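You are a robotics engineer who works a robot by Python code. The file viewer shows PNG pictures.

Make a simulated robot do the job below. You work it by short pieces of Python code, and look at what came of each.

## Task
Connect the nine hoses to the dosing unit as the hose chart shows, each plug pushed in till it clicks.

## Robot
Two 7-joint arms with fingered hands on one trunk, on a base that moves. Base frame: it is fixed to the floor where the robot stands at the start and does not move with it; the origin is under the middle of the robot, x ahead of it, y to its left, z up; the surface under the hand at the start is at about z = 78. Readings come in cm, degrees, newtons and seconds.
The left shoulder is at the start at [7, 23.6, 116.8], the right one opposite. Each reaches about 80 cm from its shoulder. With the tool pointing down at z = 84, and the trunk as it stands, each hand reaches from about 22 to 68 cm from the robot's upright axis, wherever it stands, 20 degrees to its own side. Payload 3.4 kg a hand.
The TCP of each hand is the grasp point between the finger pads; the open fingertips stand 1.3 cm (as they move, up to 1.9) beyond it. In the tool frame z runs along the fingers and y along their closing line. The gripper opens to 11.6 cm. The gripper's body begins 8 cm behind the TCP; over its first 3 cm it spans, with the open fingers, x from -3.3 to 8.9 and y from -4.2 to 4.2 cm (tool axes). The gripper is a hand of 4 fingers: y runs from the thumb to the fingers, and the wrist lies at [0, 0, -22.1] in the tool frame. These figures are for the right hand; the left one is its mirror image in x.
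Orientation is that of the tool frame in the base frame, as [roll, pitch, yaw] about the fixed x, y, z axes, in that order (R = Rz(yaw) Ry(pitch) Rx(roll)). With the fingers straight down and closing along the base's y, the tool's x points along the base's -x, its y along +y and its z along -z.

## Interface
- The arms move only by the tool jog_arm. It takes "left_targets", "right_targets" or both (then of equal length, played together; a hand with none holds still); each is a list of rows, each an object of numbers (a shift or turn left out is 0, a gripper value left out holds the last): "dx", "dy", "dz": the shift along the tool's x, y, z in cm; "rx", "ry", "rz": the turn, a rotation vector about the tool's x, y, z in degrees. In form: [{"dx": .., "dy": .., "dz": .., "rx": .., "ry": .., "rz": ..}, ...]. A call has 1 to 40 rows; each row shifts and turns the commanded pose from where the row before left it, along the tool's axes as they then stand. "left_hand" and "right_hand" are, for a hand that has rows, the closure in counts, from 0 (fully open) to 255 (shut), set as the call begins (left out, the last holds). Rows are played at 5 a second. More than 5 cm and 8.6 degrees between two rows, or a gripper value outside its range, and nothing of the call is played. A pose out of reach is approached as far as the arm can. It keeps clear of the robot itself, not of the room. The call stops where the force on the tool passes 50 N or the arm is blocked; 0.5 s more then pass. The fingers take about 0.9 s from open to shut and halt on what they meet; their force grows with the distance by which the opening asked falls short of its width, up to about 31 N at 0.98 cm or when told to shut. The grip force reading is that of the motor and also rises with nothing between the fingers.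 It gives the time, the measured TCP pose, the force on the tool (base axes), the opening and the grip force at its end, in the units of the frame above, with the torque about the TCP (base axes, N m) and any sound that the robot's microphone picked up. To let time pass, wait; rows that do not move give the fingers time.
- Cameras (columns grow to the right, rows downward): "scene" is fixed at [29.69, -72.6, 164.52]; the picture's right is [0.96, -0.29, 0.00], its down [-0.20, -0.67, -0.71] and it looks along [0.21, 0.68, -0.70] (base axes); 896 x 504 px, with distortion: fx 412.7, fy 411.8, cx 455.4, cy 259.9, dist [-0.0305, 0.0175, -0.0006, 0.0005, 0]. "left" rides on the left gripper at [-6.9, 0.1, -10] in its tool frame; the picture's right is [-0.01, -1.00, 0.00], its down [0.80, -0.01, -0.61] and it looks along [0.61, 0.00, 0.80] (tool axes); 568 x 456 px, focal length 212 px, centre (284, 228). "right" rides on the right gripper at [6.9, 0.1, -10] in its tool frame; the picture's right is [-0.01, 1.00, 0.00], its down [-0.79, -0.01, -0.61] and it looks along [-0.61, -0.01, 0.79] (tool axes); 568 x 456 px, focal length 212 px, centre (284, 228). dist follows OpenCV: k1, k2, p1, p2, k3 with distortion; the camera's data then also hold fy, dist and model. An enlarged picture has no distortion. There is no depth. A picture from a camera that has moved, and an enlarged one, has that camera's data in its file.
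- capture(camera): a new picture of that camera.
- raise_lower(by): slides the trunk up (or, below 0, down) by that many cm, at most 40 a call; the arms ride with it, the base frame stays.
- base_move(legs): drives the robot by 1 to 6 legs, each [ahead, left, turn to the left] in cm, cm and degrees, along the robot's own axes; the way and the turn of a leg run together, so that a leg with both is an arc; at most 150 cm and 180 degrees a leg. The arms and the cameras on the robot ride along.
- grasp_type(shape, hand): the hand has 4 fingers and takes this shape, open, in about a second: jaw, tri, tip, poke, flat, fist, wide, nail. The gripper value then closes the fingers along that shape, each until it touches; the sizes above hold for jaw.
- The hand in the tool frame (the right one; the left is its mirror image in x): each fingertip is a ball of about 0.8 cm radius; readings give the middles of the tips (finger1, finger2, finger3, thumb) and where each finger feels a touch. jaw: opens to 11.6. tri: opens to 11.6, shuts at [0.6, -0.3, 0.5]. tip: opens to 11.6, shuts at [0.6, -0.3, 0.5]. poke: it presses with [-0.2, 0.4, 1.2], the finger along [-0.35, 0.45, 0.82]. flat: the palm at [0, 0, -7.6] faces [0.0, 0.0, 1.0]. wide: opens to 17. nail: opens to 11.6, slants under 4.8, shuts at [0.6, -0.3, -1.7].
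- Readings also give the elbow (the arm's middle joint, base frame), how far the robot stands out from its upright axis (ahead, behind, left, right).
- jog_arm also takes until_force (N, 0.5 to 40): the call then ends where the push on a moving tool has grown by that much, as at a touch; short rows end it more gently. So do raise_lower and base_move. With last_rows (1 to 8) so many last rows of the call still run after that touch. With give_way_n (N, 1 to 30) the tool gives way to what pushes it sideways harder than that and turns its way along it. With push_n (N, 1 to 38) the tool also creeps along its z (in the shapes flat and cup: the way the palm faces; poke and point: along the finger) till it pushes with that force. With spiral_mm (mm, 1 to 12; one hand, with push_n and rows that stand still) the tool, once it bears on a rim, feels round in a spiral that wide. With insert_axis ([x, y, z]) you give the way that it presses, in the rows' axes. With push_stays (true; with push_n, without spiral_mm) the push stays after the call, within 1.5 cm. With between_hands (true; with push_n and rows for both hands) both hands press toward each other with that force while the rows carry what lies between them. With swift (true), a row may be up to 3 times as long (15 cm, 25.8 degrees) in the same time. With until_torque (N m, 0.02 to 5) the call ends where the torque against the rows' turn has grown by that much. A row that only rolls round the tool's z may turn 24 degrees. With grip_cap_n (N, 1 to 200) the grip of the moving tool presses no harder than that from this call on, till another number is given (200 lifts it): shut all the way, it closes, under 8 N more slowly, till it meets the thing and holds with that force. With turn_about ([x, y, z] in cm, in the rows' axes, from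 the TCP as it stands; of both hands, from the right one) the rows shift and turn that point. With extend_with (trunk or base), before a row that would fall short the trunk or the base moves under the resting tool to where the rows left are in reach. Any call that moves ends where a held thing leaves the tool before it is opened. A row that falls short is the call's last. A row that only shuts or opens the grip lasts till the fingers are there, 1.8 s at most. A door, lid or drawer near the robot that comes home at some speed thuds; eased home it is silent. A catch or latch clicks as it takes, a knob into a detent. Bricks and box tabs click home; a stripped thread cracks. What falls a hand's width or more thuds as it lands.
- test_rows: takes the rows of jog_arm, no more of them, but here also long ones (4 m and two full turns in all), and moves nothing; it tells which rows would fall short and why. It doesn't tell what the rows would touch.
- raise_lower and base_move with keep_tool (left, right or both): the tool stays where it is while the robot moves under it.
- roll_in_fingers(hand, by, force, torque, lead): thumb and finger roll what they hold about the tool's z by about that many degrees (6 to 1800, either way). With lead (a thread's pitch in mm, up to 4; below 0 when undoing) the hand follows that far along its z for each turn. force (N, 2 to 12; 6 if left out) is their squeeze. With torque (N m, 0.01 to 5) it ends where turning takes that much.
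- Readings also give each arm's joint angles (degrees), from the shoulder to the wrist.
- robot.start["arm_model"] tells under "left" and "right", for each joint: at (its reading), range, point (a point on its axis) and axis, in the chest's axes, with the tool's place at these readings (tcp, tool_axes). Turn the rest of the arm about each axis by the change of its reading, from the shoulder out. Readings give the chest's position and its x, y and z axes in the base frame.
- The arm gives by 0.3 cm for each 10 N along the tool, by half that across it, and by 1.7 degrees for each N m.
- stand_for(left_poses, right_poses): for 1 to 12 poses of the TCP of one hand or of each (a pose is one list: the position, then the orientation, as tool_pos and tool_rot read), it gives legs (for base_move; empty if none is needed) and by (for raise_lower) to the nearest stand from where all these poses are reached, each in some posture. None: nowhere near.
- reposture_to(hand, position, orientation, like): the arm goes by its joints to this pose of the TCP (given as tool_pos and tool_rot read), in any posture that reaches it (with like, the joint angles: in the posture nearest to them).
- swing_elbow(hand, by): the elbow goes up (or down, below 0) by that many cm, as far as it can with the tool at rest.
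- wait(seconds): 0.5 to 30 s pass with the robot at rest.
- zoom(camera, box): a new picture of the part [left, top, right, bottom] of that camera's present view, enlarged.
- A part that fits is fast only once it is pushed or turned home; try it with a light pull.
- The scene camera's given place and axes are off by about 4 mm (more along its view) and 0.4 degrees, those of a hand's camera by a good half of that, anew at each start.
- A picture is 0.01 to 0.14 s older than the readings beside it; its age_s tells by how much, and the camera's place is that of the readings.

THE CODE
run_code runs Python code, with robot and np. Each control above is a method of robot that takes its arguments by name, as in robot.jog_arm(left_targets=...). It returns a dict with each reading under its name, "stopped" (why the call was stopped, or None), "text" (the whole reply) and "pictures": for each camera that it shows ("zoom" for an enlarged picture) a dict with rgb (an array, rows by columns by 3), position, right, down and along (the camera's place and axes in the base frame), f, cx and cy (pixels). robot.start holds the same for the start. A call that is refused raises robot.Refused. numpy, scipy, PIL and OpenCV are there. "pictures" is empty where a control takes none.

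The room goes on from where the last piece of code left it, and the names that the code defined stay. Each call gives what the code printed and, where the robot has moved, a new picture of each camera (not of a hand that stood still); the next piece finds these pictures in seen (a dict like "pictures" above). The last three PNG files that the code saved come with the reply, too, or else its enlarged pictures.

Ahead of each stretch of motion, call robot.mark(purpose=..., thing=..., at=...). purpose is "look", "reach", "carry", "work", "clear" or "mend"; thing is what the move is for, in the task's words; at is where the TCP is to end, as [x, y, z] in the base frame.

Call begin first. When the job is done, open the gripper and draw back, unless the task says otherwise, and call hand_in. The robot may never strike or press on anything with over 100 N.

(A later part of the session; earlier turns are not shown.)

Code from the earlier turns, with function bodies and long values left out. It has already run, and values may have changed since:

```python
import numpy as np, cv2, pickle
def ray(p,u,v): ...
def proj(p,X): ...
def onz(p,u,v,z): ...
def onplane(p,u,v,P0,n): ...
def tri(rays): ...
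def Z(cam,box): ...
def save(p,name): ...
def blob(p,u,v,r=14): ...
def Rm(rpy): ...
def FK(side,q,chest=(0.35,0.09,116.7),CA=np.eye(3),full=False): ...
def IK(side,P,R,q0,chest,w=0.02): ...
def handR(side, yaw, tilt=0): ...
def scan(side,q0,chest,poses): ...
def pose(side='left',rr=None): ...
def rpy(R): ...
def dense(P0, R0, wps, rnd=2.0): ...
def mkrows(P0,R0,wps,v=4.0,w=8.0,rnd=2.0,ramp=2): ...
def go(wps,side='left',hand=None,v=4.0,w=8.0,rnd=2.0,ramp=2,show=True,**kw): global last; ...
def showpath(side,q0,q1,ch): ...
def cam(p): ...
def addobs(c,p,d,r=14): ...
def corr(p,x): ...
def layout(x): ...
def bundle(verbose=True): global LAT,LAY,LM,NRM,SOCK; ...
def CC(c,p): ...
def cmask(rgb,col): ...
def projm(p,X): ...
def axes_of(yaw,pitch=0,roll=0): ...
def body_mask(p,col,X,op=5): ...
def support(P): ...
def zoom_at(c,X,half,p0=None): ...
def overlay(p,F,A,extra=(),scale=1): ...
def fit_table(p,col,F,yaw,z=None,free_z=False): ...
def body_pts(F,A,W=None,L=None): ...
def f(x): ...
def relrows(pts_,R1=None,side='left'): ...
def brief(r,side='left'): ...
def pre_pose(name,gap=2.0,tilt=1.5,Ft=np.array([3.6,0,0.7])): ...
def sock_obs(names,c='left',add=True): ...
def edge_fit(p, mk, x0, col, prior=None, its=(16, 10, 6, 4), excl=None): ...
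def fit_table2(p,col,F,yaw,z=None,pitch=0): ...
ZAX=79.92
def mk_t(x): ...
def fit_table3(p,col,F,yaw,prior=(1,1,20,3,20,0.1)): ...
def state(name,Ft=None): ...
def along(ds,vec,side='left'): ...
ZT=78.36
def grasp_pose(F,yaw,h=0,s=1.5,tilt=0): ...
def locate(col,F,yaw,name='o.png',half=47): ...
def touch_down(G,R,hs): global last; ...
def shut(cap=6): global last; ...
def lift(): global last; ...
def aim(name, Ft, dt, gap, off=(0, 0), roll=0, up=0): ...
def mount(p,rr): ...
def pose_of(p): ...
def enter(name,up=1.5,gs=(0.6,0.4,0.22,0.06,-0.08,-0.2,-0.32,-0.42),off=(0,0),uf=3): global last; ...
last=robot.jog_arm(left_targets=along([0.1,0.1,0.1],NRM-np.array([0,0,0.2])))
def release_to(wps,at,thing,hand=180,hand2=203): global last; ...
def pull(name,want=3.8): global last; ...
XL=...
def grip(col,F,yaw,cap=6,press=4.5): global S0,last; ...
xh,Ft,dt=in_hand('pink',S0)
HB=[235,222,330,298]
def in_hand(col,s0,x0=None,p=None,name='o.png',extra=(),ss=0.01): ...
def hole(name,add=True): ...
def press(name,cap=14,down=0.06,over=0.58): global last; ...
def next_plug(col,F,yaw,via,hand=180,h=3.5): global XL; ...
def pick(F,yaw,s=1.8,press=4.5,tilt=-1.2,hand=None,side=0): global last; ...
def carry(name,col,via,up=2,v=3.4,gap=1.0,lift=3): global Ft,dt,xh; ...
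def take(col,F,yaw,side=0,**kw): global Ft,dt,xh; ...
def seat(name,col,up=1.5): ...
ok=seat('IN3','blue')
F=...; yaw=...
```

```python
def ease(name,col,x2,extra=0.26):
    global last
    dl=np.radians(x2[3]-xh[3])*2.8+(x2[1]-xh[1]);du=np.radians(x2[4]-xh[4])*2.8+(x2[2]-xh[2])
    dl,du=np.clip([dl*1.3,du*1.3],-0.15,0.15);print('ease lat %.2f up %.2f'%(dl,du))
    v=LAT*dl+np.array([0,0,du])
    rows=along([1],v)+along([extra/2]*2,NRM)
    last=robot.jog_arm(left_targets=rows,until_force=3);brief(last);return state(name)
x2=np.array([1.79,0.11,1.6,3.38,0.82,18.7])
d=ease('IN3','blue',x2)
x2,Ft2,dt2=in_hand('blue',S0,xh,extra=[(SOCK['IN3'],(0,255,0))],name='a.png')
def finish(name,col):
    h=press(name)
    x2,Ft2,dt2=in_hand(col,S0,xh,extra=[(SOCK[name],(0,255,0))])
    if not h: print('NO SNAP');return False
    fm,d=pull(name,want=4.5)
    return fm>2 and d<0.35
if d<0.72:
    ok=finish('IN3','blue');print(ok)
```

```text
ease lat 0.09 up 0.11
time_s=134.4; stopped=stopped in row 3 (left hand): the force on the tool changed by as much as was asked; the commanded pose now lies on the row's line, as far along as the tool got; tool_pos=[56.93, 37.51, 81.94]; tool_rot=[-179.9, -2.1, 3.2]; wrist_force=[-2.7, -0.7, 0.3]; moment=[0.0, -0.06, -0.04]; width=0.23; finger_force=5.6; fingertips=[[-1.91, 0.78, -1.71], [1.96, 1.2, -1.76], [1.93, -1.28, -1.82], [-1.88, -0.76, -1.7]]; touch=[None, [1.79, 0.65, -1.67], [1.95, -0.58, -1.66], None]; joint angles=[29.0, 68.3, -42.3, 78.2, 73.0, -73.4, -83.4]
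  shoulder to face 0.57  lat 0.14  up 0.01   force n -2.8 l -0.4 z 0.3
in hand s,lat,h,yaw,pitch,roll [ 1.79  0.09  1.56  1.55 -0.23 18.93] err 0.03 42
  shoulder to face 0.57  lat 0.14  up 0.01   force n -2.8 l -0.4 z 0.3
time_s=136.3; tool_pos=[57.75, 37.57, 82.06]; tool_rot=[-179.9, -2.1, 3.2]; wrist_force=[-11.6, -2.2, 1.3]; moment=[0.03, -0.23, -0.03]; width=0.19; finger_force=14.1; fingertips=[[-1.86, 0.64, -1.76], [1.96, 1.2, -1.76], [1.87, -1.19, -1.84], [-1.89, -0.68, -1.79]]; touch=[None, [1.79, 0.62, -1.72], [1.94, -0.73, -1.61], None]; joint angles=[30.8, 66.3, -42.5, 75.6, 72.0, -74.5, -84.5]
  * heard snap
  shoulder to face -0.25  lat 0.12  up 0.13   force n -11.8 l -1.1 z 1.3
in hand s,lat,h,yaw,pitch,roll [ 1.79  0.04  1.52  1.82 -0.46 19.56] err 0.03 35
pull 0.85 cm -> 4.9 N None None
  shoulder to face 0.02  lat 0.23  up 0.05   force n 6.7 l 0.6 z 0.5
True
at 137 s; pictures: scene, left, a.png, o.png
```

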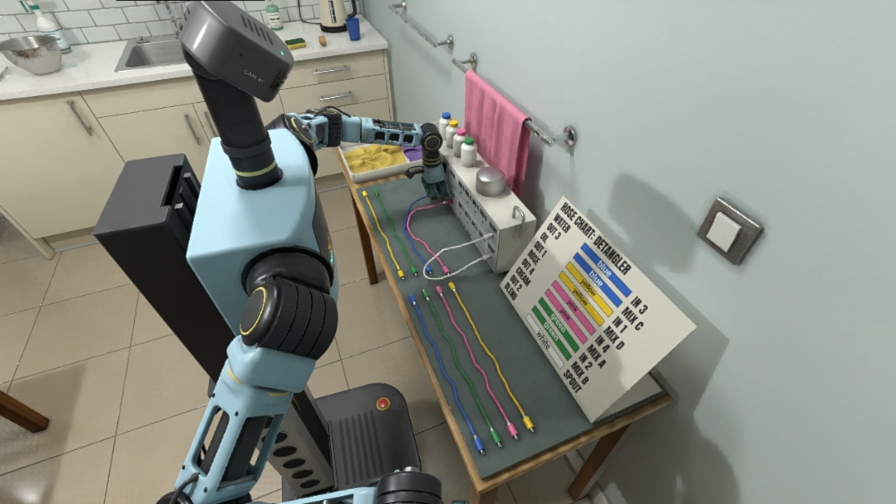

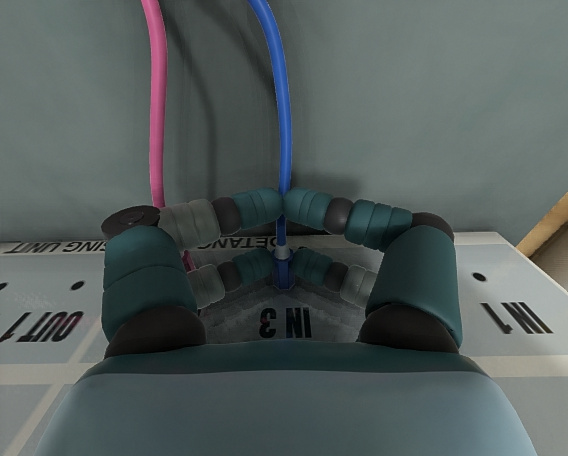

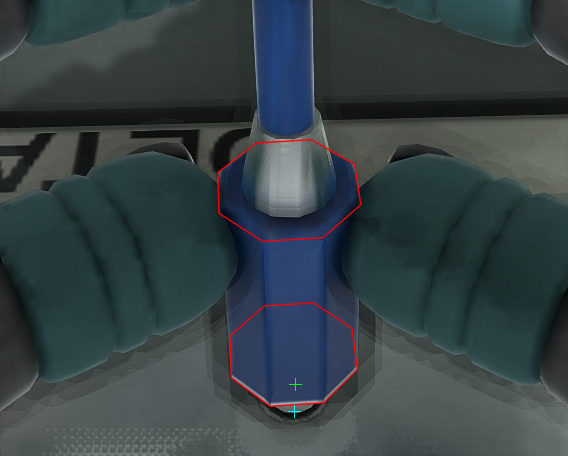

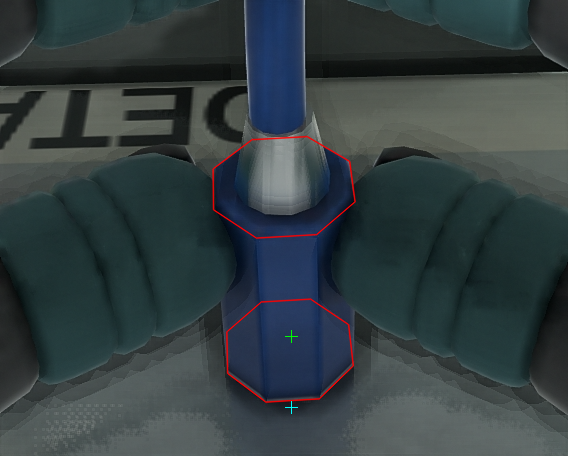

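```python
def finish(name,col):
    h=press(name)
    x2,Ft2,dt2=in_hand(col,S0,xh,extra=[(SOCK[name],(0,255,0))])
    if not h: print('NO SNAP');return False
    fm,d=pull(name,want=4.0)
    return fm>2 and d<0.35
def seat(name,col,up=1.5):
    off=hole(name);off=(off[0]+0.04,off[1]+0.04)
    d=enter(name,up=up,off=off,gs=(0.6,0.38,0.18,0.02,-0.12,-0.26,-0.4))
    x2,Ft2,dt2=in_hand(col,S0,xh,extra=[(SOCK[name],(0,255,0))],name='a.png')
    if abs(x2[2]-xh[2])>0.15 or abs(x2[4]-xh[4])>4: print('CHECK entry');return False
    if 0.74<=d<0.95:
        d=ease(name,col,x2)
        x2,Ft2,dt2=in_hand(col,S0,xh,extra=[(SOCK[name],(0,255,0))],name='a.png')
    if not(d<0.74 and abs(x2[2]-xh[2])<0.15 and abs(x2[4]-xh[4])<4): print('CHECK entry');return False
    return finish(name,col)
F,yaw=next_plug('green',(39.05,50.7),95.5,lambda P0,G,RG:[(P0-NRM*5+[0,2,5],handR('left',20,0)),(G+[2,-1,6.5],RG)])
if abs(yaw-95.5)<4 and np.linalg.norm(F[:2]-[39.05,50.7])<0.6 and take('green',F,yaw,side=-0.35):
    carry('IN2','green',lambda Pp,Rp:[((47,45.5,85),handR('left',45,1)),(Pp-NRM*1.5+[0,0.3,0.5],Rp)])
```

```text
released None None [0.3, 0.4, 0.2]
time_s=144.2; tool_pos=[39.39, 46.84, 81.88]; tool_rot=[179.8, 1.5, 95.6]; wrist_force=[0.5, 0.4, 0.1]; moment=[0.01, -0.03, -0.01]; width=2.17; finger_force=0.0; fingertips=[[-1.88, 1.81, -1.69], [1.89, 1.88, -1.69], [1.98, -1.94, -1.74], [-1.94, -1.92, -1.67]]; joint angles=[11.3, 103.5, -61.1, 90.7, 111.1, -42.1, -12.5]
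plug x,y,yaw,pitch,roll,dz [39.2  50.53 95.2  -1.9   0.41 -0.05] err 0.05 72
down [39.8, 47.02, 78.48] [-179.6, 1.0, 95.6] [0.3, 0.8, 3.6] [None, [2.31, 1.58, -0.78], [1.89, -3.9, -2.14], None]
on mat [39.2  50.57 95.36 -1.82 -0.24 -0.05] 0.06 s 1.66 lat -0.27
shut [39.72, 46.99, 78.23] 6.1 [[-1.86, 0.8, -1.78], [1.87, 1.3, -1.79], [1.86, -1.31, -1.71], [-1.94, -0.66, -1.71]] [None, [1.89, 0.84, -1.49], [1.85, -0.72, -1.68], [-1.45, -0.28, -1.0]]
in hand s,lat,h,yaw,pitch,roll [ 1.66  0.04  1.69  1.77 -0.9  13.12] err 0.12 41
time_s=152.3; tool_pos=[55.2, 43.19, 81.97]; tool_rot=[-179.7, -2.9, 3.8]; wrist_force=[0.1, -0.5, -0.3]; moment=[0.02, 0.01, 0.01]; width=0.25; finger_force=6.3; fingertips=[[-1.88, 0.79, -1.62], [1.87, 1.3, -1.79], [1.86, -1.31, -1.71], [-1.94, -0.66, -1.71]]; touch=[None, [1.74, 0.7, -1.72], [1.88, -0.79, -1.69], None]; joint angles=[27.6, 72.6, -42.9, 71.9, 79.0, -69.1, -92.3]
in hand s,lat,h,yaw,pitch,roll [ 1.66  0.05  1.64  1.49 -1.65 14.02] err 0.07 39
  shoulder to face 1.91  lat -0.08  up 0.10   force n 0.1 l -0.5 z -0.3
at 152 s; pictures: scene, left, a.png, o.png
```

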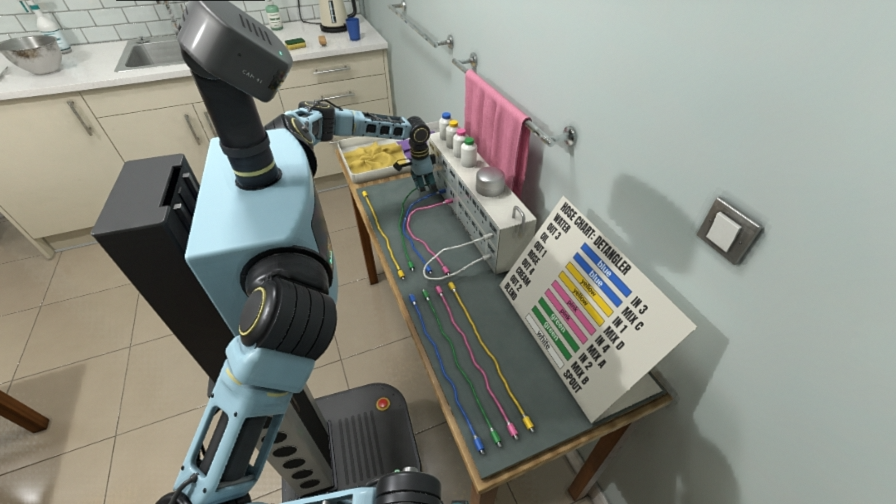

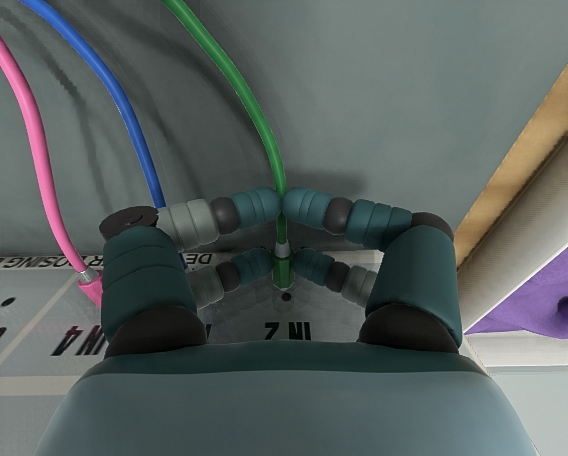

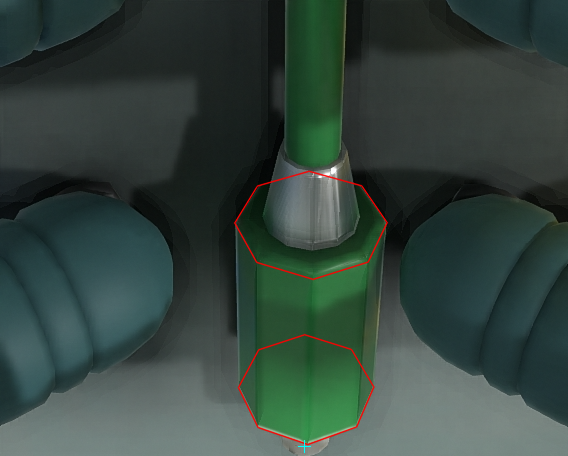

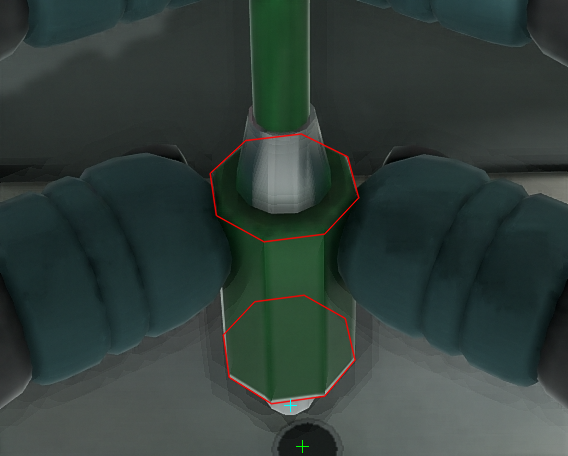

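```python
ok=seat('IN2','green');print(ok)
if ok: F,yaw=next_plug('yellow',(35.3,50.2),95.5,lambda P0,G,RG:[(P0-NRM*5+[0,1,5],handR('left',20,0)),(G+[3,0,6.5],RG)])
```

```text
hole IN2 lat 0.05 up 0.04 [  59   53 2355] True
time_s=154.1; tool_pos=[56.35, 43.42, 81.91]; tool_rot=[-179.9, -3.4, 3.9]; wrist_force=[-3.6, -0.1, -0.4]; moment=[0.0, -0.06, 0.05]; width=0.25; finger_force=5.8; fingertips=[[-1.88, 0.79, -1.62], [1.87, 1.3, -1.79], [1.86, -1.31, -1.71], [-1.94, -0.66, -1.71]]; touch=[None, [1.78, 0.72, -1.76], [1.93, -0.64, -1.66], None]; joint angles=[30.1, 69.7, -42.7, 68.0, 77.5, -70.3, -94.0]
  shoulder to face 0.76  lat 0.05  up 0.07   force n -3.6 l 0.2 z -0.4
in hand s,lat,h,yaw,pitch,roll [ 1.54  0.05  1.74  2.01 -3.71 15.79] err 0.21 39
ease lat 0.03 up 0.00
time_s=155.0; tool_pos=[56.4, 43.52, 81.99]; tool_rot=[-179.9, -3.4, 4.0]; wrist_force=[-4.5, -0.6, -0.4]; moment=[0.0, -0.08, 0.01]; width=0.25; finger_force=6.0; fingertips=[[-1.88, 0.79, -1.62], [1.87, 1.3, -1.79], [1.86, -1.31, -1.71], [-1.94, -0.66, -1.71]]; touch=[None, [1.93, 0.68, -1.7], [1.84, -0.67, -1.72], None]; joint angles=[30.6, 69.2, -42.7, 67.3, 77.2, -70.5, -94.4]
  shoulder to face 0.70  lat 0.15  up 0.15   force n -4.5 l -0.2 z -0.4
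in hand s,lat,h,yaw,pitch,roll [ 1.66  0.04  1.59  0.4  -2.03 14.11] err 0.28 37
  shoulder to face 0.70  lat 0.15  up 0.15   force n -4.5 l -0.2 z -0.4
time_s=157.2; tool_pos=[57.23, 43.57, 81.86]; tool_rot=[-179.7, -3.7, 3.8]; wrist_force=[-17.4, -3.1, 1.6]; moment=[0.02, -0.36, -0.04]; width=0.23; finger_force=14.3; fingertips=[[-1.96, 0.84, -1.78], [1.91, 1.24, -1.72], [1.85, -1.16, -1.87], [-1.91, -0.7, -1.79]]; touch=[None, [1.86, 0.72, -1.67], [1.93, -0.55, -1.82], None]; joint angles=[33.0, 66.5, -42.9, 63.8, 75.5, -71.4, -95.8]
  * heard snap
  shoulder to face -0.12  lat 0.10  up 0.04   force n -17.6 l -1.4 z 1.6
in hand s,lat,h,yaw,pitch,roll [ 1.66  0.03  1.48  0.71 -1.2  15.58] err 0.21 32
pull 1.12 cm -> 2.1 N None None
  shoulder to face -0.05  lat -0.05  up -0.03   force n 4.0 l 0.9 z 2.2
True
released None None [-0.2, 0.1, 0.7]
time_s=165.6; tool_pos=[35.51, 46.42, 81.66]; tool_rot=[179.5, 1.1, 95.2]; wrist_force=[0.3, -0.6, -0.8]; moment=[0.0, -0.01, 0.0]; width=2.2; finger_force=0.0; fingertips=[[-1.92, 1.8, -1.71], [1.88, 1.89, -1.74], [1.9, -2.0, -1.77], [-1.98, -1.89, -1.76]]; joint angles=[11.7, 108.5, -68.6, 96.5, 114.7, -34.7, -15.5]
plug x,y,yaw,pitch,roll,dz [35.42 50.19 95.47 -1.27 -0.85 -0.23] err 0.03 74
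at 166 s; pictures: scene, left, a.png, o.png
```

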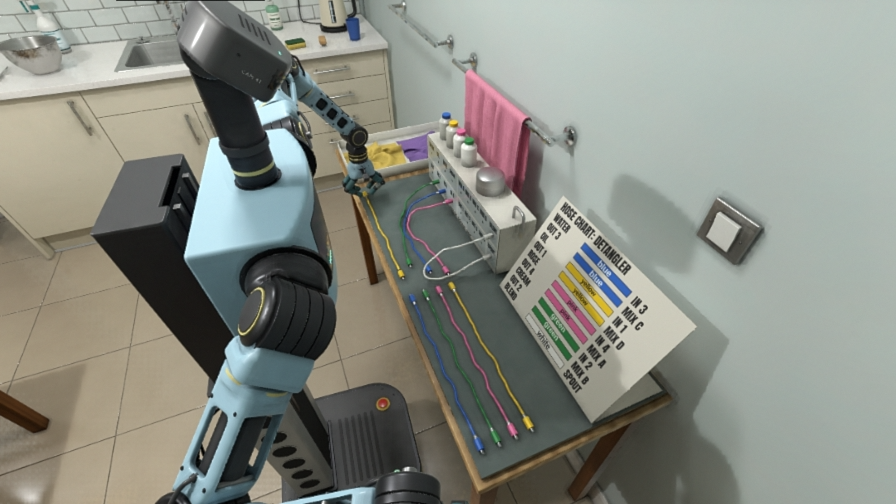

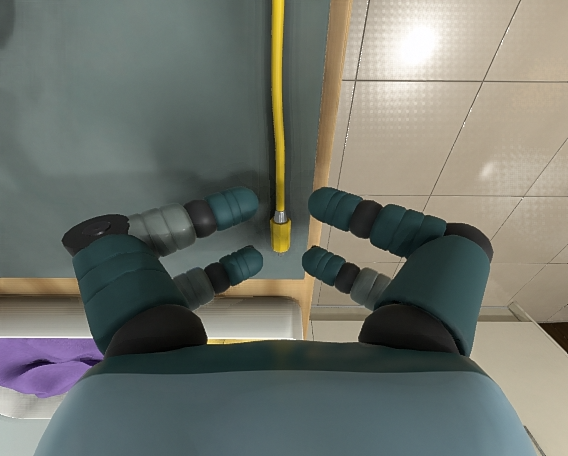

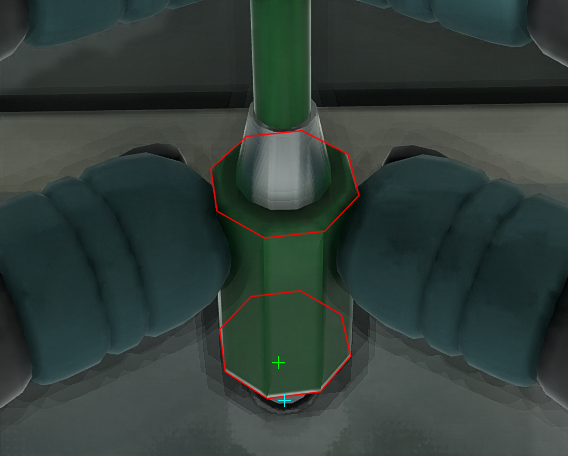

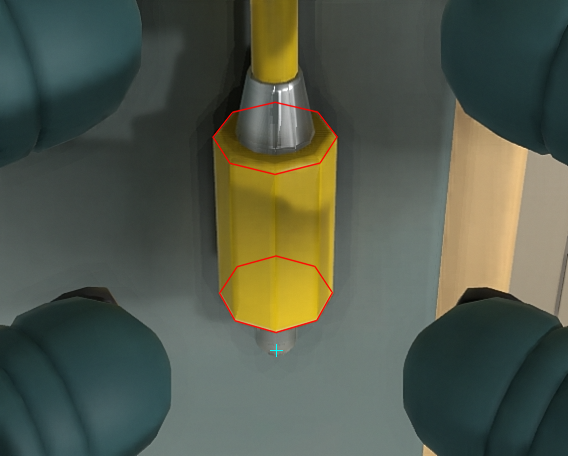

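```python
def press(name,cap=14,down=0.06,over=0.6):
    global last
    d=state(name);f=np.array(last['left_wrist_force'])@NRM;tot=d+over+0.05*min(f,0)
    n=int(np.ceil(tot/0.17))
    rows=along([0]+[tot/n]*n,NRM-np.array([0,0,down/tot]))
    last=robot.jog_arm(left_targets=rows,until_force=24,grip_cap_n=cap);brief(last);d=state(name)
    if not last.get('heard') and np.array(last['left_wrist_force'])@NRM>-17 and d>0.1:
        last=robot.jog_arm(left_targets=along([0.1,0.1,0.08],NRM));brief(last);state(name)
    return last.get('heard')
if take('yellow',F,yaw,side=-0.15):
    carry('IN1','yellow',lambda Pp,Rp:[((45,48,85),handR('left',50,1)),(Pp-NRM*1.5+[0,0,0.5],Rp)])
```

```text
down [36.04, 46.62, 78.35] [-179.8, 1.1, 95.7] [0.0, 2.0, 4.1] [[-1.37, 1.71, -0.79], [2.26, 1.72, -0.94], [2.27, -1.56, -0.82], None]
on mat [35.39 50.27 95.6  -1.45 -0.97 -0.02] 0.1 s 1.78 lat -0.35
shut [36.0, 46.6, 78.33] 5.8 [[-1.89, 0.79, -1.78], [1.86, 1.36, -1.78], [1.83, -1.15, -1.78], [-1.84, -0.72, -1.71]] [[-1.62, 0.35, -1.23], [1.91, 0.71, -1.71], [1.87, -0.73, -1.69], [-1.47, -0.19, -1.08]]
in hand s,lat,h,yaw,pitch,roll [ 1.83  0.03  1.6   1.54  0.29 21.41] err 0.04 56
time_s=173.1; tool_pos=[54.45, 49.25, 81.87]; tool_rot=[180.0, -1.5, 4.0]; wrist_force=[-0.8, -1.0, -1.0]; moment=[-0.02, -0.02, 0.01]; width=0.18; finger_force=6.3; fingertips=[[-1.89, 0.79, -1.78], [1.86, 1.36, -1.78], [1.83, -1.15, -1.78], [-1.84, -0.72, -1.71]]; touch=[None, [1.85, 0.62, -1.68], [1.96, -0.67, -1.77], None]; joint angles=[34.8, 68.1, -44.6, 53.5, 80.3, -71.8, -107.0]
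in hand s,lat,h,yaw,pitch,roll [ 1.79  0.04  1.58  1.25 -2.34 21.24] err 0.22 44
  shoulder to face 1.91  lat 0.03  up -0.16   force n -0.9 l -0.9 z -1.0
at 173 s; pictures: scene, left, a.png, o.png
```

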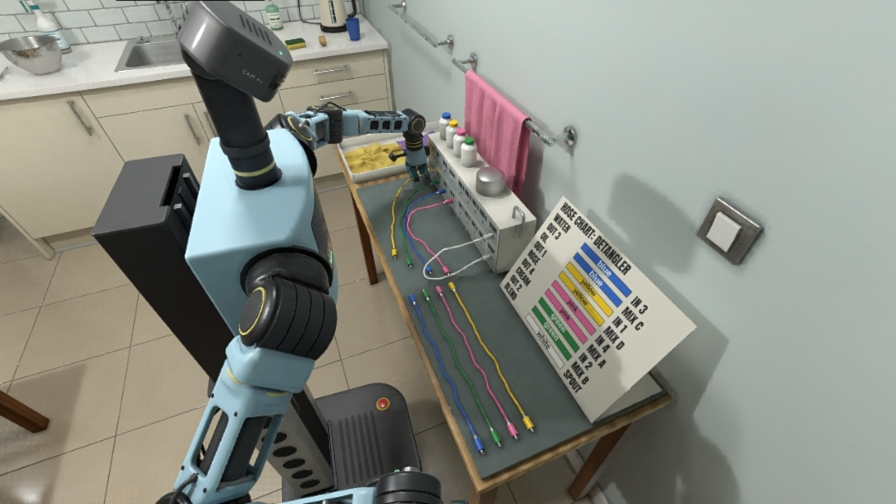

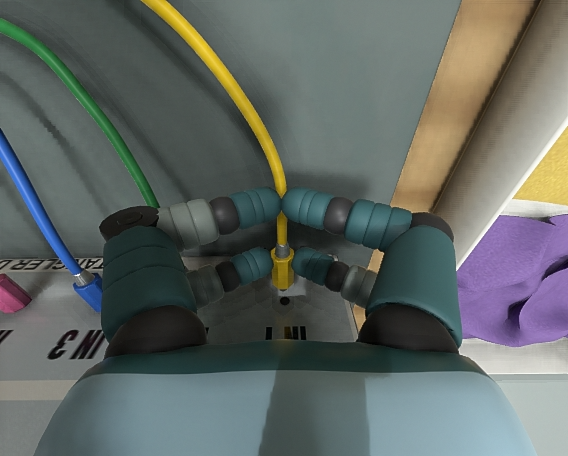

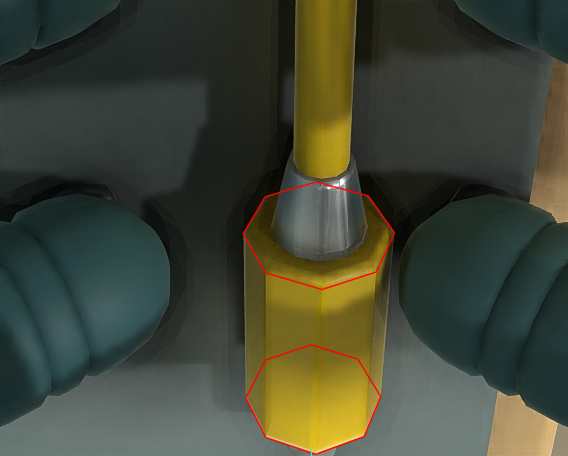

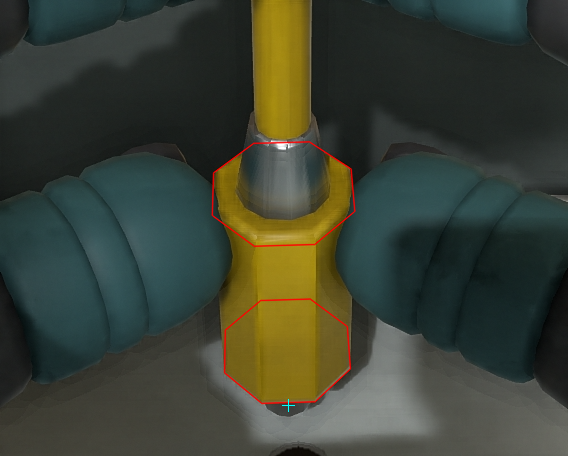

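```python
ok=seat('IN1','yellow');print(ok)
zsc=Z('scene',[380,225,480,300]);save(zsc,'b.png')
```

```text
hole IN1 lat -0.04 up 0.08 [  60   51 2372] True
time_s=174.9; tool_pos=[55.57, 49.24, 81.91]; tool_rot=[179.9, -3.9, 4.2]; wrist_force=[-1.9, -0.7, -0.1]; moment=[0.03, -0.04, 0.07]; width=0.18; finger_force=5.8; fingertips=[[-1.89, 0.79, -1.78], [1.86, 1.36, -1.78], [1.83, -1.15, -1.78], [-1.84, -0.72, -1.71]]; touch=[None, [1.84, 0.68, -1.77], [1.88, -0.69, -1.72], None]; joint angles=[35.4, 67.2, -43.9, 52.5, 80.2, -70.3, -107.5]
  shoulder to face 0.86  lat -0.07  up 0.03   force n -2.0 l -0.5 z -0.1
in hand s,lat,h,yaw,pitch,roll [ 1.79  0.06  1.56  3.45 -3.07 19.82] err 0.15 44
ease lat 0.15 up -0.08
time_s=175.9; tool_pos=[55.83, 49.37, 81.89]; tool_rot=[179.8, -4.0, 4.0]; wrist_force=[-4.9, -0.1, -0.2]; moment=[0.03, -0.03, 0.07]; width=0.18; finger_force=5.9; fingertips=[[-1.89, 0.79, -1.78], [1.86, 1.36, -1.78], [1.83, -1.15, -1.78], [-1.84, -0.72, -1.71]]; touch=[None, [1.74, 0.72, -1.72], [1.87, -0.73, -1.66], None]; joint angles=[36.1, 66.5, -43.9, 51.2, 79.7, -70.5, -108.2]
  shoulder to face 0.60  lat 0.03  up 0.02   force n -4.9 l 0.4 z -0.2
in hand s,lat,h,yaw,pitch,roll [ 1.79  0.05  1.52  2.07 -3.18 20.36] err 0.38 44
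  shoulder to face 0.60  lat 0.03  up 0.02   force n -4.9 l 0.4 z -0.2
time_s=177.7; tool_pos=[56.48, 49.47, 81.96]; tool_rot=[179.9, -4.2, 3.9]; wrist_force=[-12.0, -1.0, 0.5]; moment=[0.04, -0.22, -0.02]; width=0.13; finger_force=14.1; fingertips=[[-1.89, 0.75, -1.67], [1.89, 1.23, -1.83], [1.93, -1.14, -1.78], [-1.87, -0.51, -1.71]]; touch=[None, [1.8, 0.67, -1.73], [1.93, -0.59, -1.71], None]; joint angles=[39.0, 63.9, -44.1, 47.1, 77.9, -71.3, -110.0]
  * heard snap
  shoulder to face -0.05  lat 0.05  up 0.10   force n -12.0 l 0.1 z 0.5
in hand s,lat,h,yaw,pitch,roll [ 1.78  0.02  1.46  1.55 -2.83 20.56] err 0.38 39
pull 0.83 cm -> 3.1 N None None
  shoulder to face -0.02  lat -0.01  up -0.06   force n 4.1 l 2.3 z 1.8
True
at 179 s; pictures: scene, left, a.png, o.png, b.png
```

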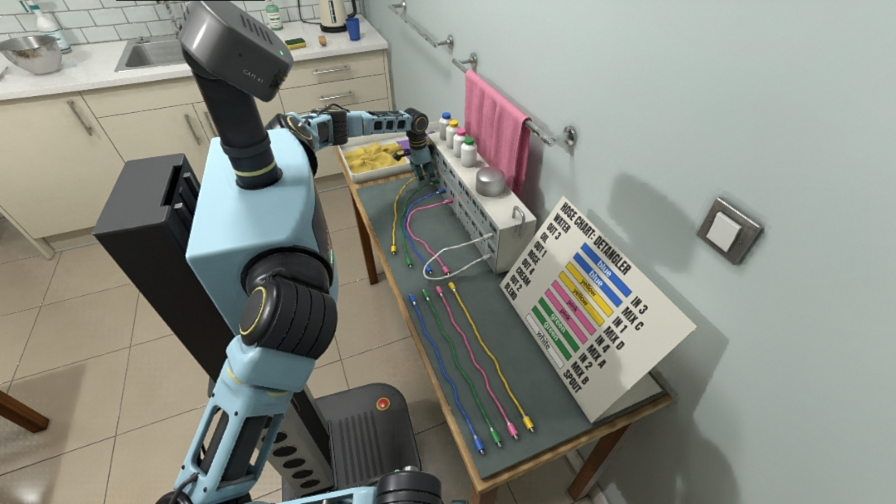

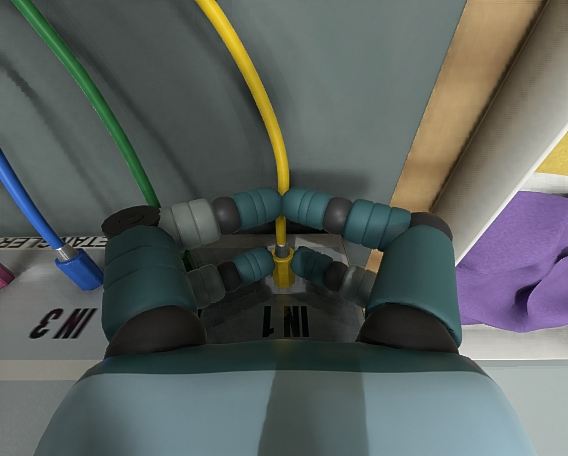

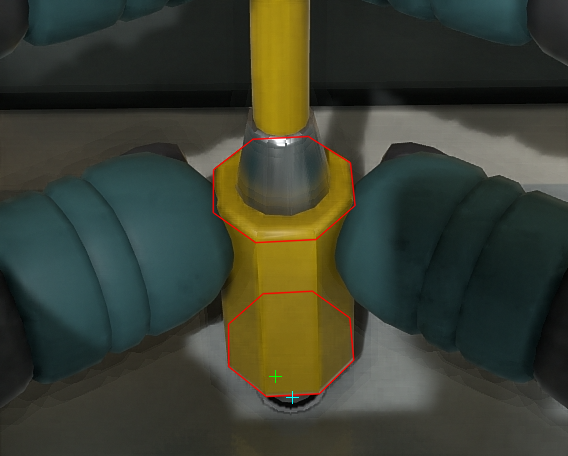

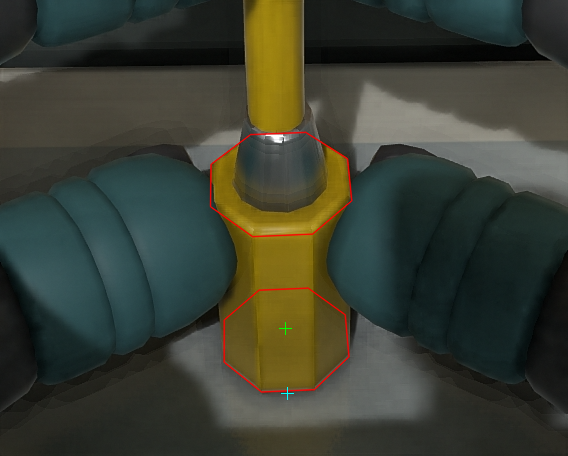

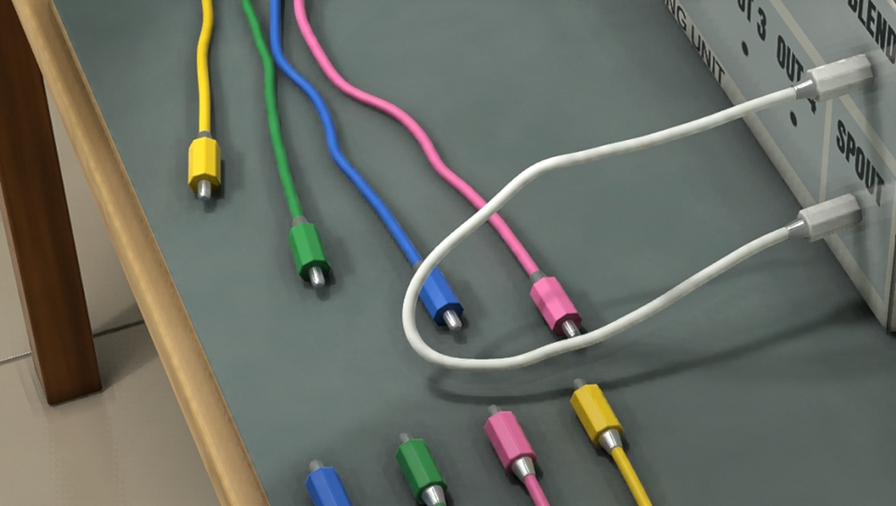

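```python
def scene_plug(z_,col,front,rear):
    p=CC('scene',z_);a=onz(p,*front,ZAX);b=onz(p,*rear,ZAX);yaw=np.degrees(np.arctan2(*(a-b)[1::-1]))
    F,yaw,e=fit_table(p,col,a,yaw)
    print(col,F,round(yaw,1),round(e,1));return F,yaw
FE={c:scene_plug(zsc,c,a,b) for c,a,b in[('yellow',(204,182),(205,140)),('green',(316,269),(302,226)),('blue',(448,313),(425,272)),('pink',(567,322),(541,282))]}
F,yaw=FE['yellow'];G,RG=grasp_pose(F,yaw,s=1.8,tilt=-1.2);P0,R0=pose()
via=lambda P0,G,RG:[(P0-NRM*5+[0,-3,5.5],handR('left',-10,0)),(G+[2,3,7.5],RG)]
print(robot.test_rows(left_targets=mkrows(P0,R0,via(P0,G,RG)+[(G+[0,0,3.5],RG),(G,RG)],rnd=4))['text'])
```

```text
yellow [39.18 17.48 79.92] -101.1 1.5
green [42.55 10.9  79.92] -92.6 3.5
blue [47.32  6.52 79.92] -86.8 4.7
pink [51.95  4.59 79.92] -82.4 1.1
every row is in reach
left fingertips at the last pose, as now bent (base frame): [[39.2, 23.1, 80.1], [38.0, 19.5, 80.1], [40.4, 19.0, 80.1], [40.5, 22.8, 80.1]]
at 179 s; pictures: scene
```

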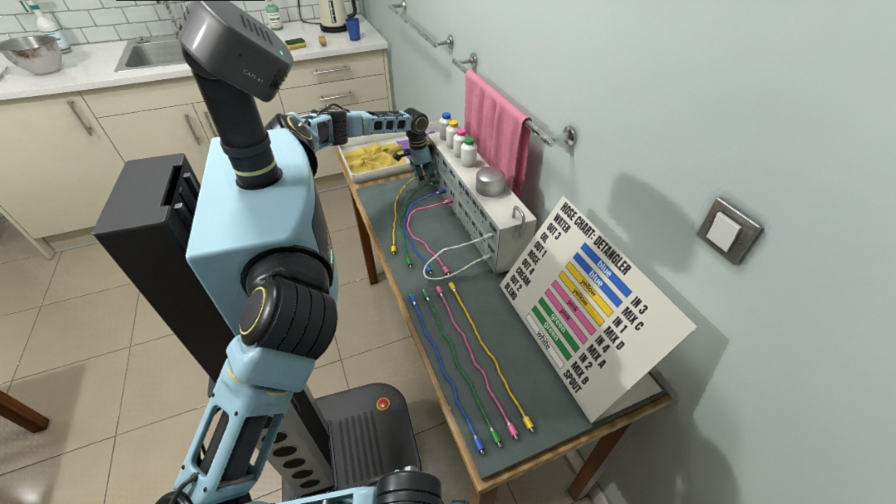

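```python
F,yaw=next_plug('yellow',F,yaw,via,hand=188)
```

```text
released None None [-0.4, 0.5, 0.1]
time_s=186.5; tool_pos=[39.97, 21.09, 81.8]; tool_rot=[-179.8, 1.1, -101.1]; wrist_force=[0.5, 0.6, -0.2]; moment=[0.01, -0.03, 0.02]; width=2.24; finger_force=0.0; fingertips=[[-1.89, 1.97, -1.69], [1.92, 1.83, -1.68], [1.91, -1.91, -1.73], [-1.87, -1.87, -1.75]]; joint angles=[11.2, 90.1, -52.2, 132.2, 58.6, -61.3, -140.2]
plug x,y,yaw,pitch,roll,dz [  39.11   17.62 -101.8    -1.58   -3.17   -0.  ] err 0.04 71
at 187 s; pictures: scene, left, o.png
```

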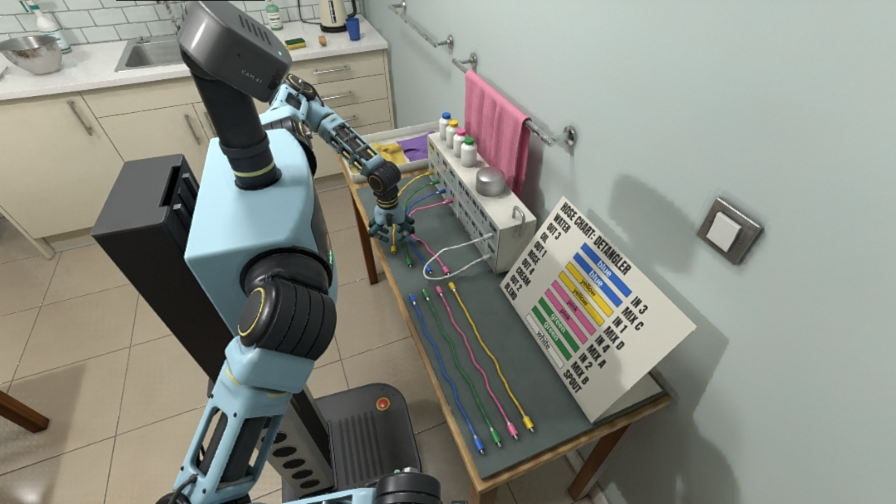

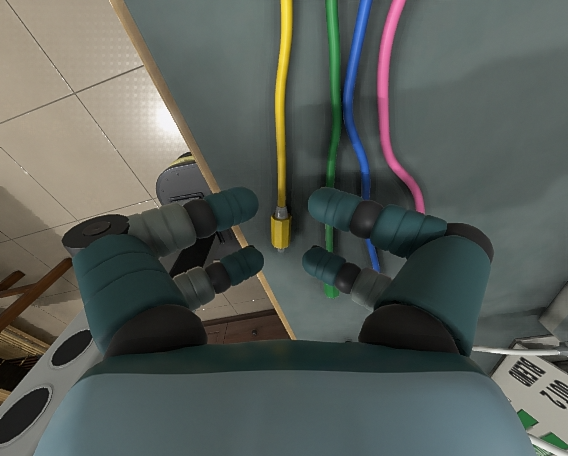

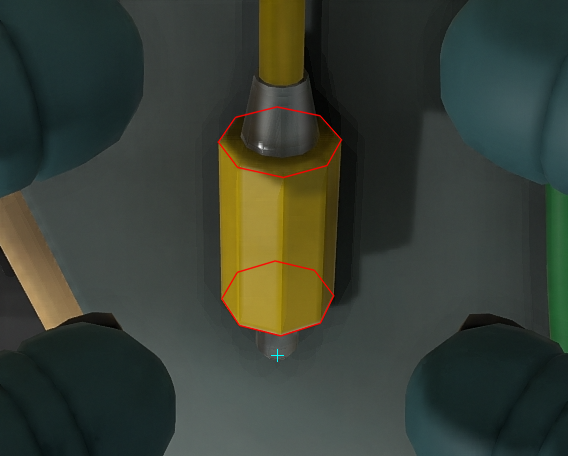

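```python
if take('yellow',F,yaw,side=0.05):
    carry('OIL','yellow',lambda Pp,Rp:[((45,26,89),handR('left',-65,0)),((52,38,91.5),handR('left',-10,1)),(Pp-NRM*1.2+[0,-1,0.3],Rp)],lift=4)
```

```text
down [39.92, 21.25, 78.38] [-179.6, 1.5, -101.7] [1.4, 0.0, 3.3] [None, [2.26, 1.66, -0.87], [2.31, -1.71, -0.95], None]
on mat [  39.29   17.66 -101.7    -1.79   -3.41   -0.03] 0.03 s 1.75 lat -0.07
shut [39.91, 21.23, 78.35] 6.2 [[-1.85, 0.8, -1.73], [1.83, 1.19, -1.79], [1.92, -1.29, -1.79], [-1.93, -0.66, -1.64]] [[-1.55, 0.31, -1.13], [1.94, 0.71, -1.57], [1.84, -0.77, -1.64], [-1.55, -0.37, -1.03]]
in hand s,lat,h,yaw,pitch,roll [ 2.29  0.02  1.15  1.68  3.55 34.87] err 0.35 63
at 191 s; pictures: scene, left, a.png, o.png
```

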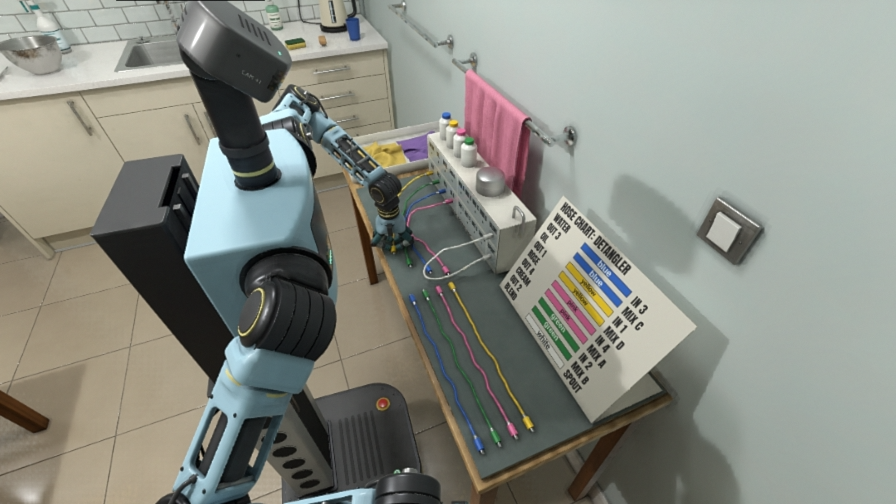

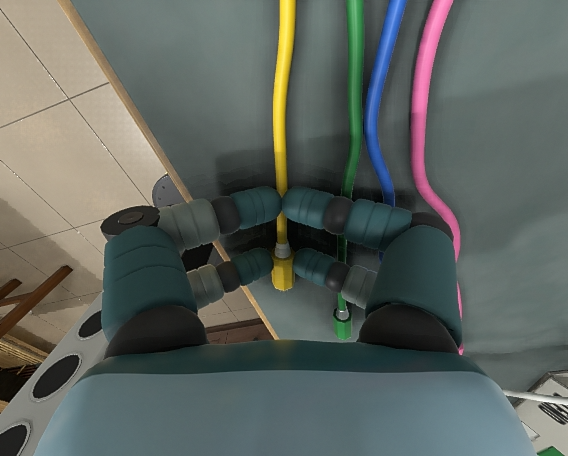

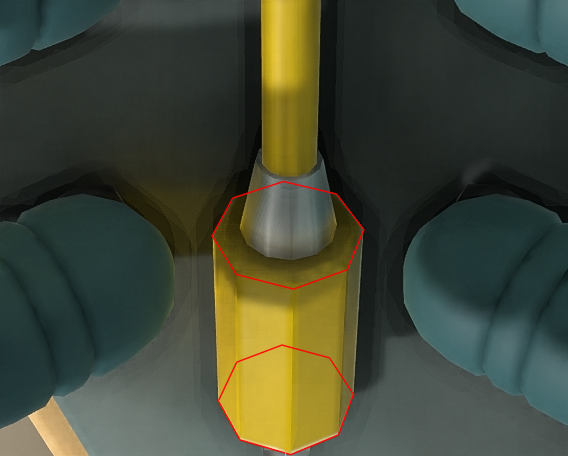

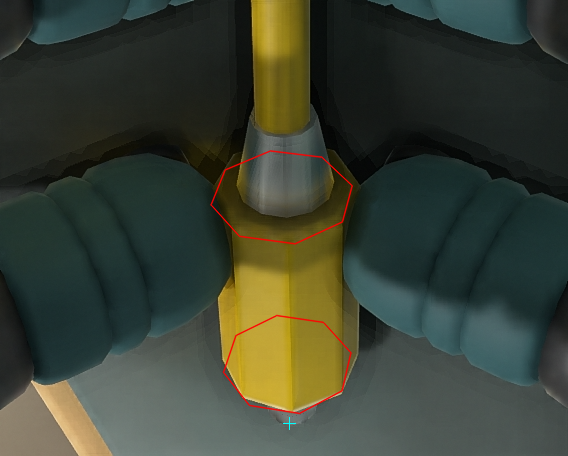

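```python
def in_hand(col,s0,x0=None,p=None,name='o.png',extra=()):
    p=p or Z('left',HB);P,R=pose_of(p);B=R@np.diag([1,-1,-1.]);p=CC('left',p)
    def mk(x):
        A=B@axes_of(x[2],x[3],x[4]);g=P+B@np.array([1.9,x[0],x[1]])
        return g+A[:,0]*s0,A
    def ex(q):
        return np.hypot(q[0]-152,q[1]-245)<92 or np.hypot(q[0]-420,q[1]-245)<92 or (q[1]<175 and abs(q[0]-283)<52)
    best=None
    for pit in ([-7,-1,4] if x0 is None else [x0[4],x0[4]-5,x0[4]+5]):
      for rol in ([0,15,30] if x0 is None else [x0[5]]):
        xi=np.array([0.04,1.58,1,pit,rol]) if x0 is None else np.r_[x0[1:4],pit,rol]
        try: x,e,n=edge_fit(p,mk,xi,col,prior=(0.3,0.3,15,30,40),its=(18,12,8,5,4),excl=ex)
        except Exception as er: continue
        if best is None or (e+0.1)/n<(best[1]+0.1)/best[2]: best=(x,e,n)
    x,e,n=best;F,A=mk(x);x=np.r_[s0,x]
    if name: save(overlay(p,F,A,extra),name)
    print('in hand s,lat,h,yaw,pitch,roll',x,'err',round(e,2),n)
    return x,R.T@(F-P),R.T@A[:,0]
xh,Ft,dt=in_hand('yellow',S0,name='a.png')
if xh[2]>1.45:
    carry('OIL','yellow',lambda Pp,Rp:[((45,26,89),handR('left',-65,0)),((52,38,91.5),handR('left',-10,1)),(Pp-NRM*1.2+[0,-1,0.3],Rp)],lift=4)
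```

```text
in hand s,lat,h,yaw,pitch,roll [ 1.75  0.07  1.62  1.53  0.31 43.52] err 0.13 45
time_s=195.0; tool_pos=[55.11, 43.31, 89.43]; tool_rot=[179.5, -1.5, 3.8]; wrist_force=[0.2, 0.4, 0.5]; moment=[0.04, -0.02, 0.01]; width=0.17; finger_force=5.6; fingertips=[[-1.85, 0.8, -1.73], [1.83, 1.19, -1.79], [1.92, -1.29, -1.79], [-1.93, -0.66, -1.64]]; touch=[None, [1.83, 0.71, -1.66], [1.89, -0.72, -1.73], None]; joint angles=[28.9, 77.8, -36.0, 77.6, 81.4, -79.9, -91.4]
in hand s,lat,h,yaw,pitch,roll [ 1.75  0.07  1.56  1.14 -1.58 43.32] err 0.38 43
  shoulder to face 1.85  lat 0.07  up -0.29   force n 0.2 l 0.4 z 0.5
at 195 s; pictures: scene, left, a.png, o.png
```

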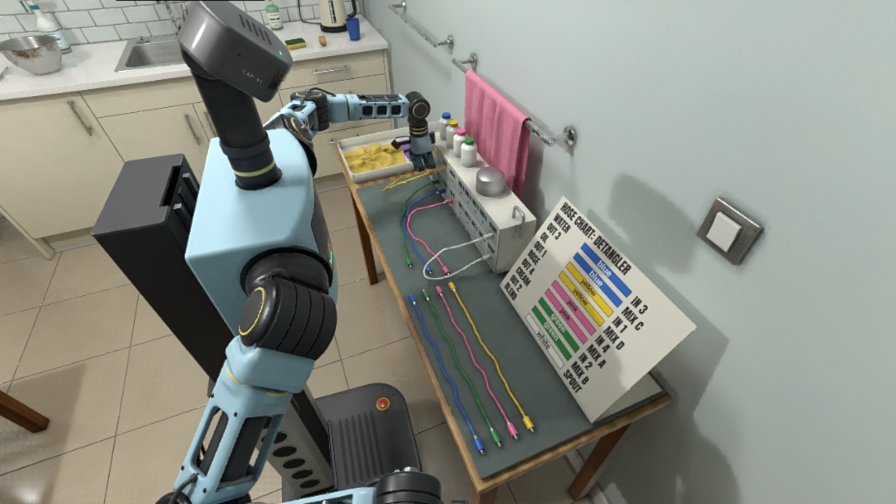

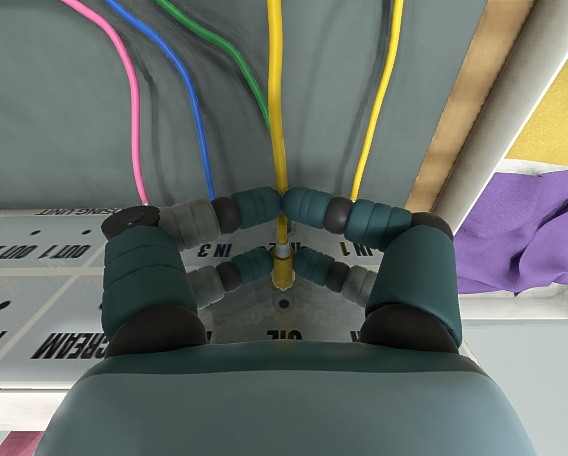

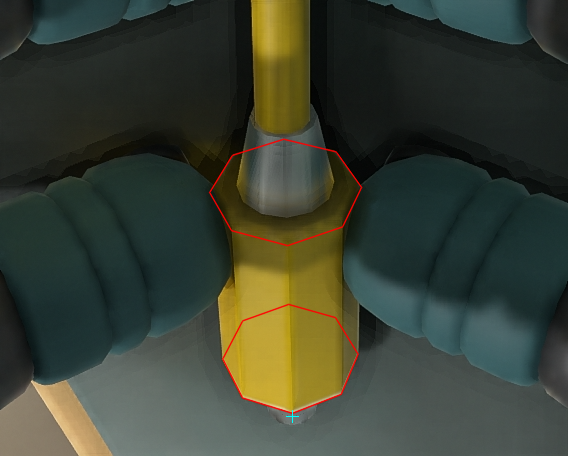

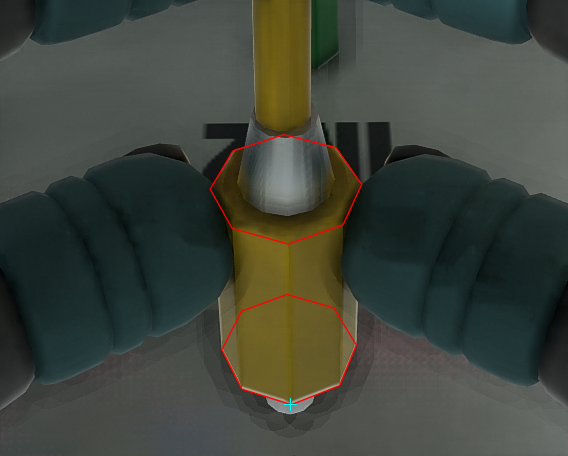

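```python
ok=seat('OIL','yellow');print(ok)
if ok:
    F,yaw=FE['blue']
    F,yaw=next_plug('blue',F,yaw,lambda P0,G,RG:[(P0-NRM*4+[0,-5,4],handR('left',-10,0)),(G+[1,6,9],RG),(G+[0,1,6],RG)])
```

```text
hole OIL lat 0.18 up 0.15 [  60   54 2476] True
time_s=199.1; tool_pos=[56.34, 43.5, 89.64]; tool_rot=[-179.8, -2.7, 4.4]; wrist_force=[-2.8, -0.9, -0.7]; moment=[-0.03, 0.02, -0.02]; width=0.18; finger_force=6.0; fingertips=[[-1.85, 0.8, -1.73], [1.83, 1.19, -1.79], [1.89, -1.25, -1.82], [-1.93, -0.66, -1.64]]; touch=[None, [1.89, 0.72, -1.76], [1.81, -0.72, -1.68], None]; joint angles=[31.0, 75.8, -35.7, 75.9, 78.9, -80.6, -91.2]
  shoulder to face 0.64  lat 0.16  up -0.00   force n -2.9 l -0.6 z -0.7
in hand s,lat,h,yaw,pitch,roll [ 1.75  0.03  1.49 -0.86 -1.89 39.82] err 0.23 40
  shoulder to face 0.64  lat 0.16  up -0.00   force n -2.9 l -0.6 z -0.7
time_s=201.3; tool_pos=[57.12, 43.55, 89.85]; tool_rot=[-179.8, -3.2, 4.1]; wrist_force=[-9.3, -1.5, 0.7]; moment=[0.02, -0.17, 0.02]; width=0.11; finger_force=14.4; fingertips=[[-1.85, 0.8, -1.73], [1.87, 1.15, -1.91], [1.92, -1.06, -1.87], [-1.97, -0.59, -1.65]]; touch=[None, [1.8, 0.7, -1.75], [1.91, -0.61, -1.67], None]; joint angles=[33.3, 73.1, -35.8, 73.4, 76.8, -81.6, -92.2]
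  * heard snap
  shoulder to face -0.12  lat 0.12  up 0.24   force n -9.4 l -0.6 z 0.7
in hand s,lat,h,yaw,pitch,roll [ 1.75  0.02  1.42  1.33 -0.79 38.71] err 0.34 39
pull 0.7 cm -> 4.2 N None None
  shoulder to face -0.00  lat 0.17  up 0.21   force n 6.0 l 0.8 z 1.4
True
released None None [-0.5, 0.6, 0.5]
time_s=210.6; tool_pos=[47.15, 10.22, 81.76]; tool_rot=[-179.9, 1.5, -86.7]; wrist_force=[0.4, -0.2, 0.1]; moment=[0.0, 0.01, 0.0]; width=2.17; finger_force=0.0; fingertips=[[-1.95, 1.86, -1.67], [1.82, 1.83, -1.72], [1.77, -1.86, -1.69], [-1.98, -1.89, -1.67]]; joint angles=[24.5, 56.1, -53.4, 121.5, 50.7, -88.9, -121.8]
plug x,y,yaw,pitch,roll,dz [ 47.4    6.73 -82.2   -1.71  -0.74  -0.09] err 0.04 75
at 211 s; pictures: scene, left, a.png, o.png
```

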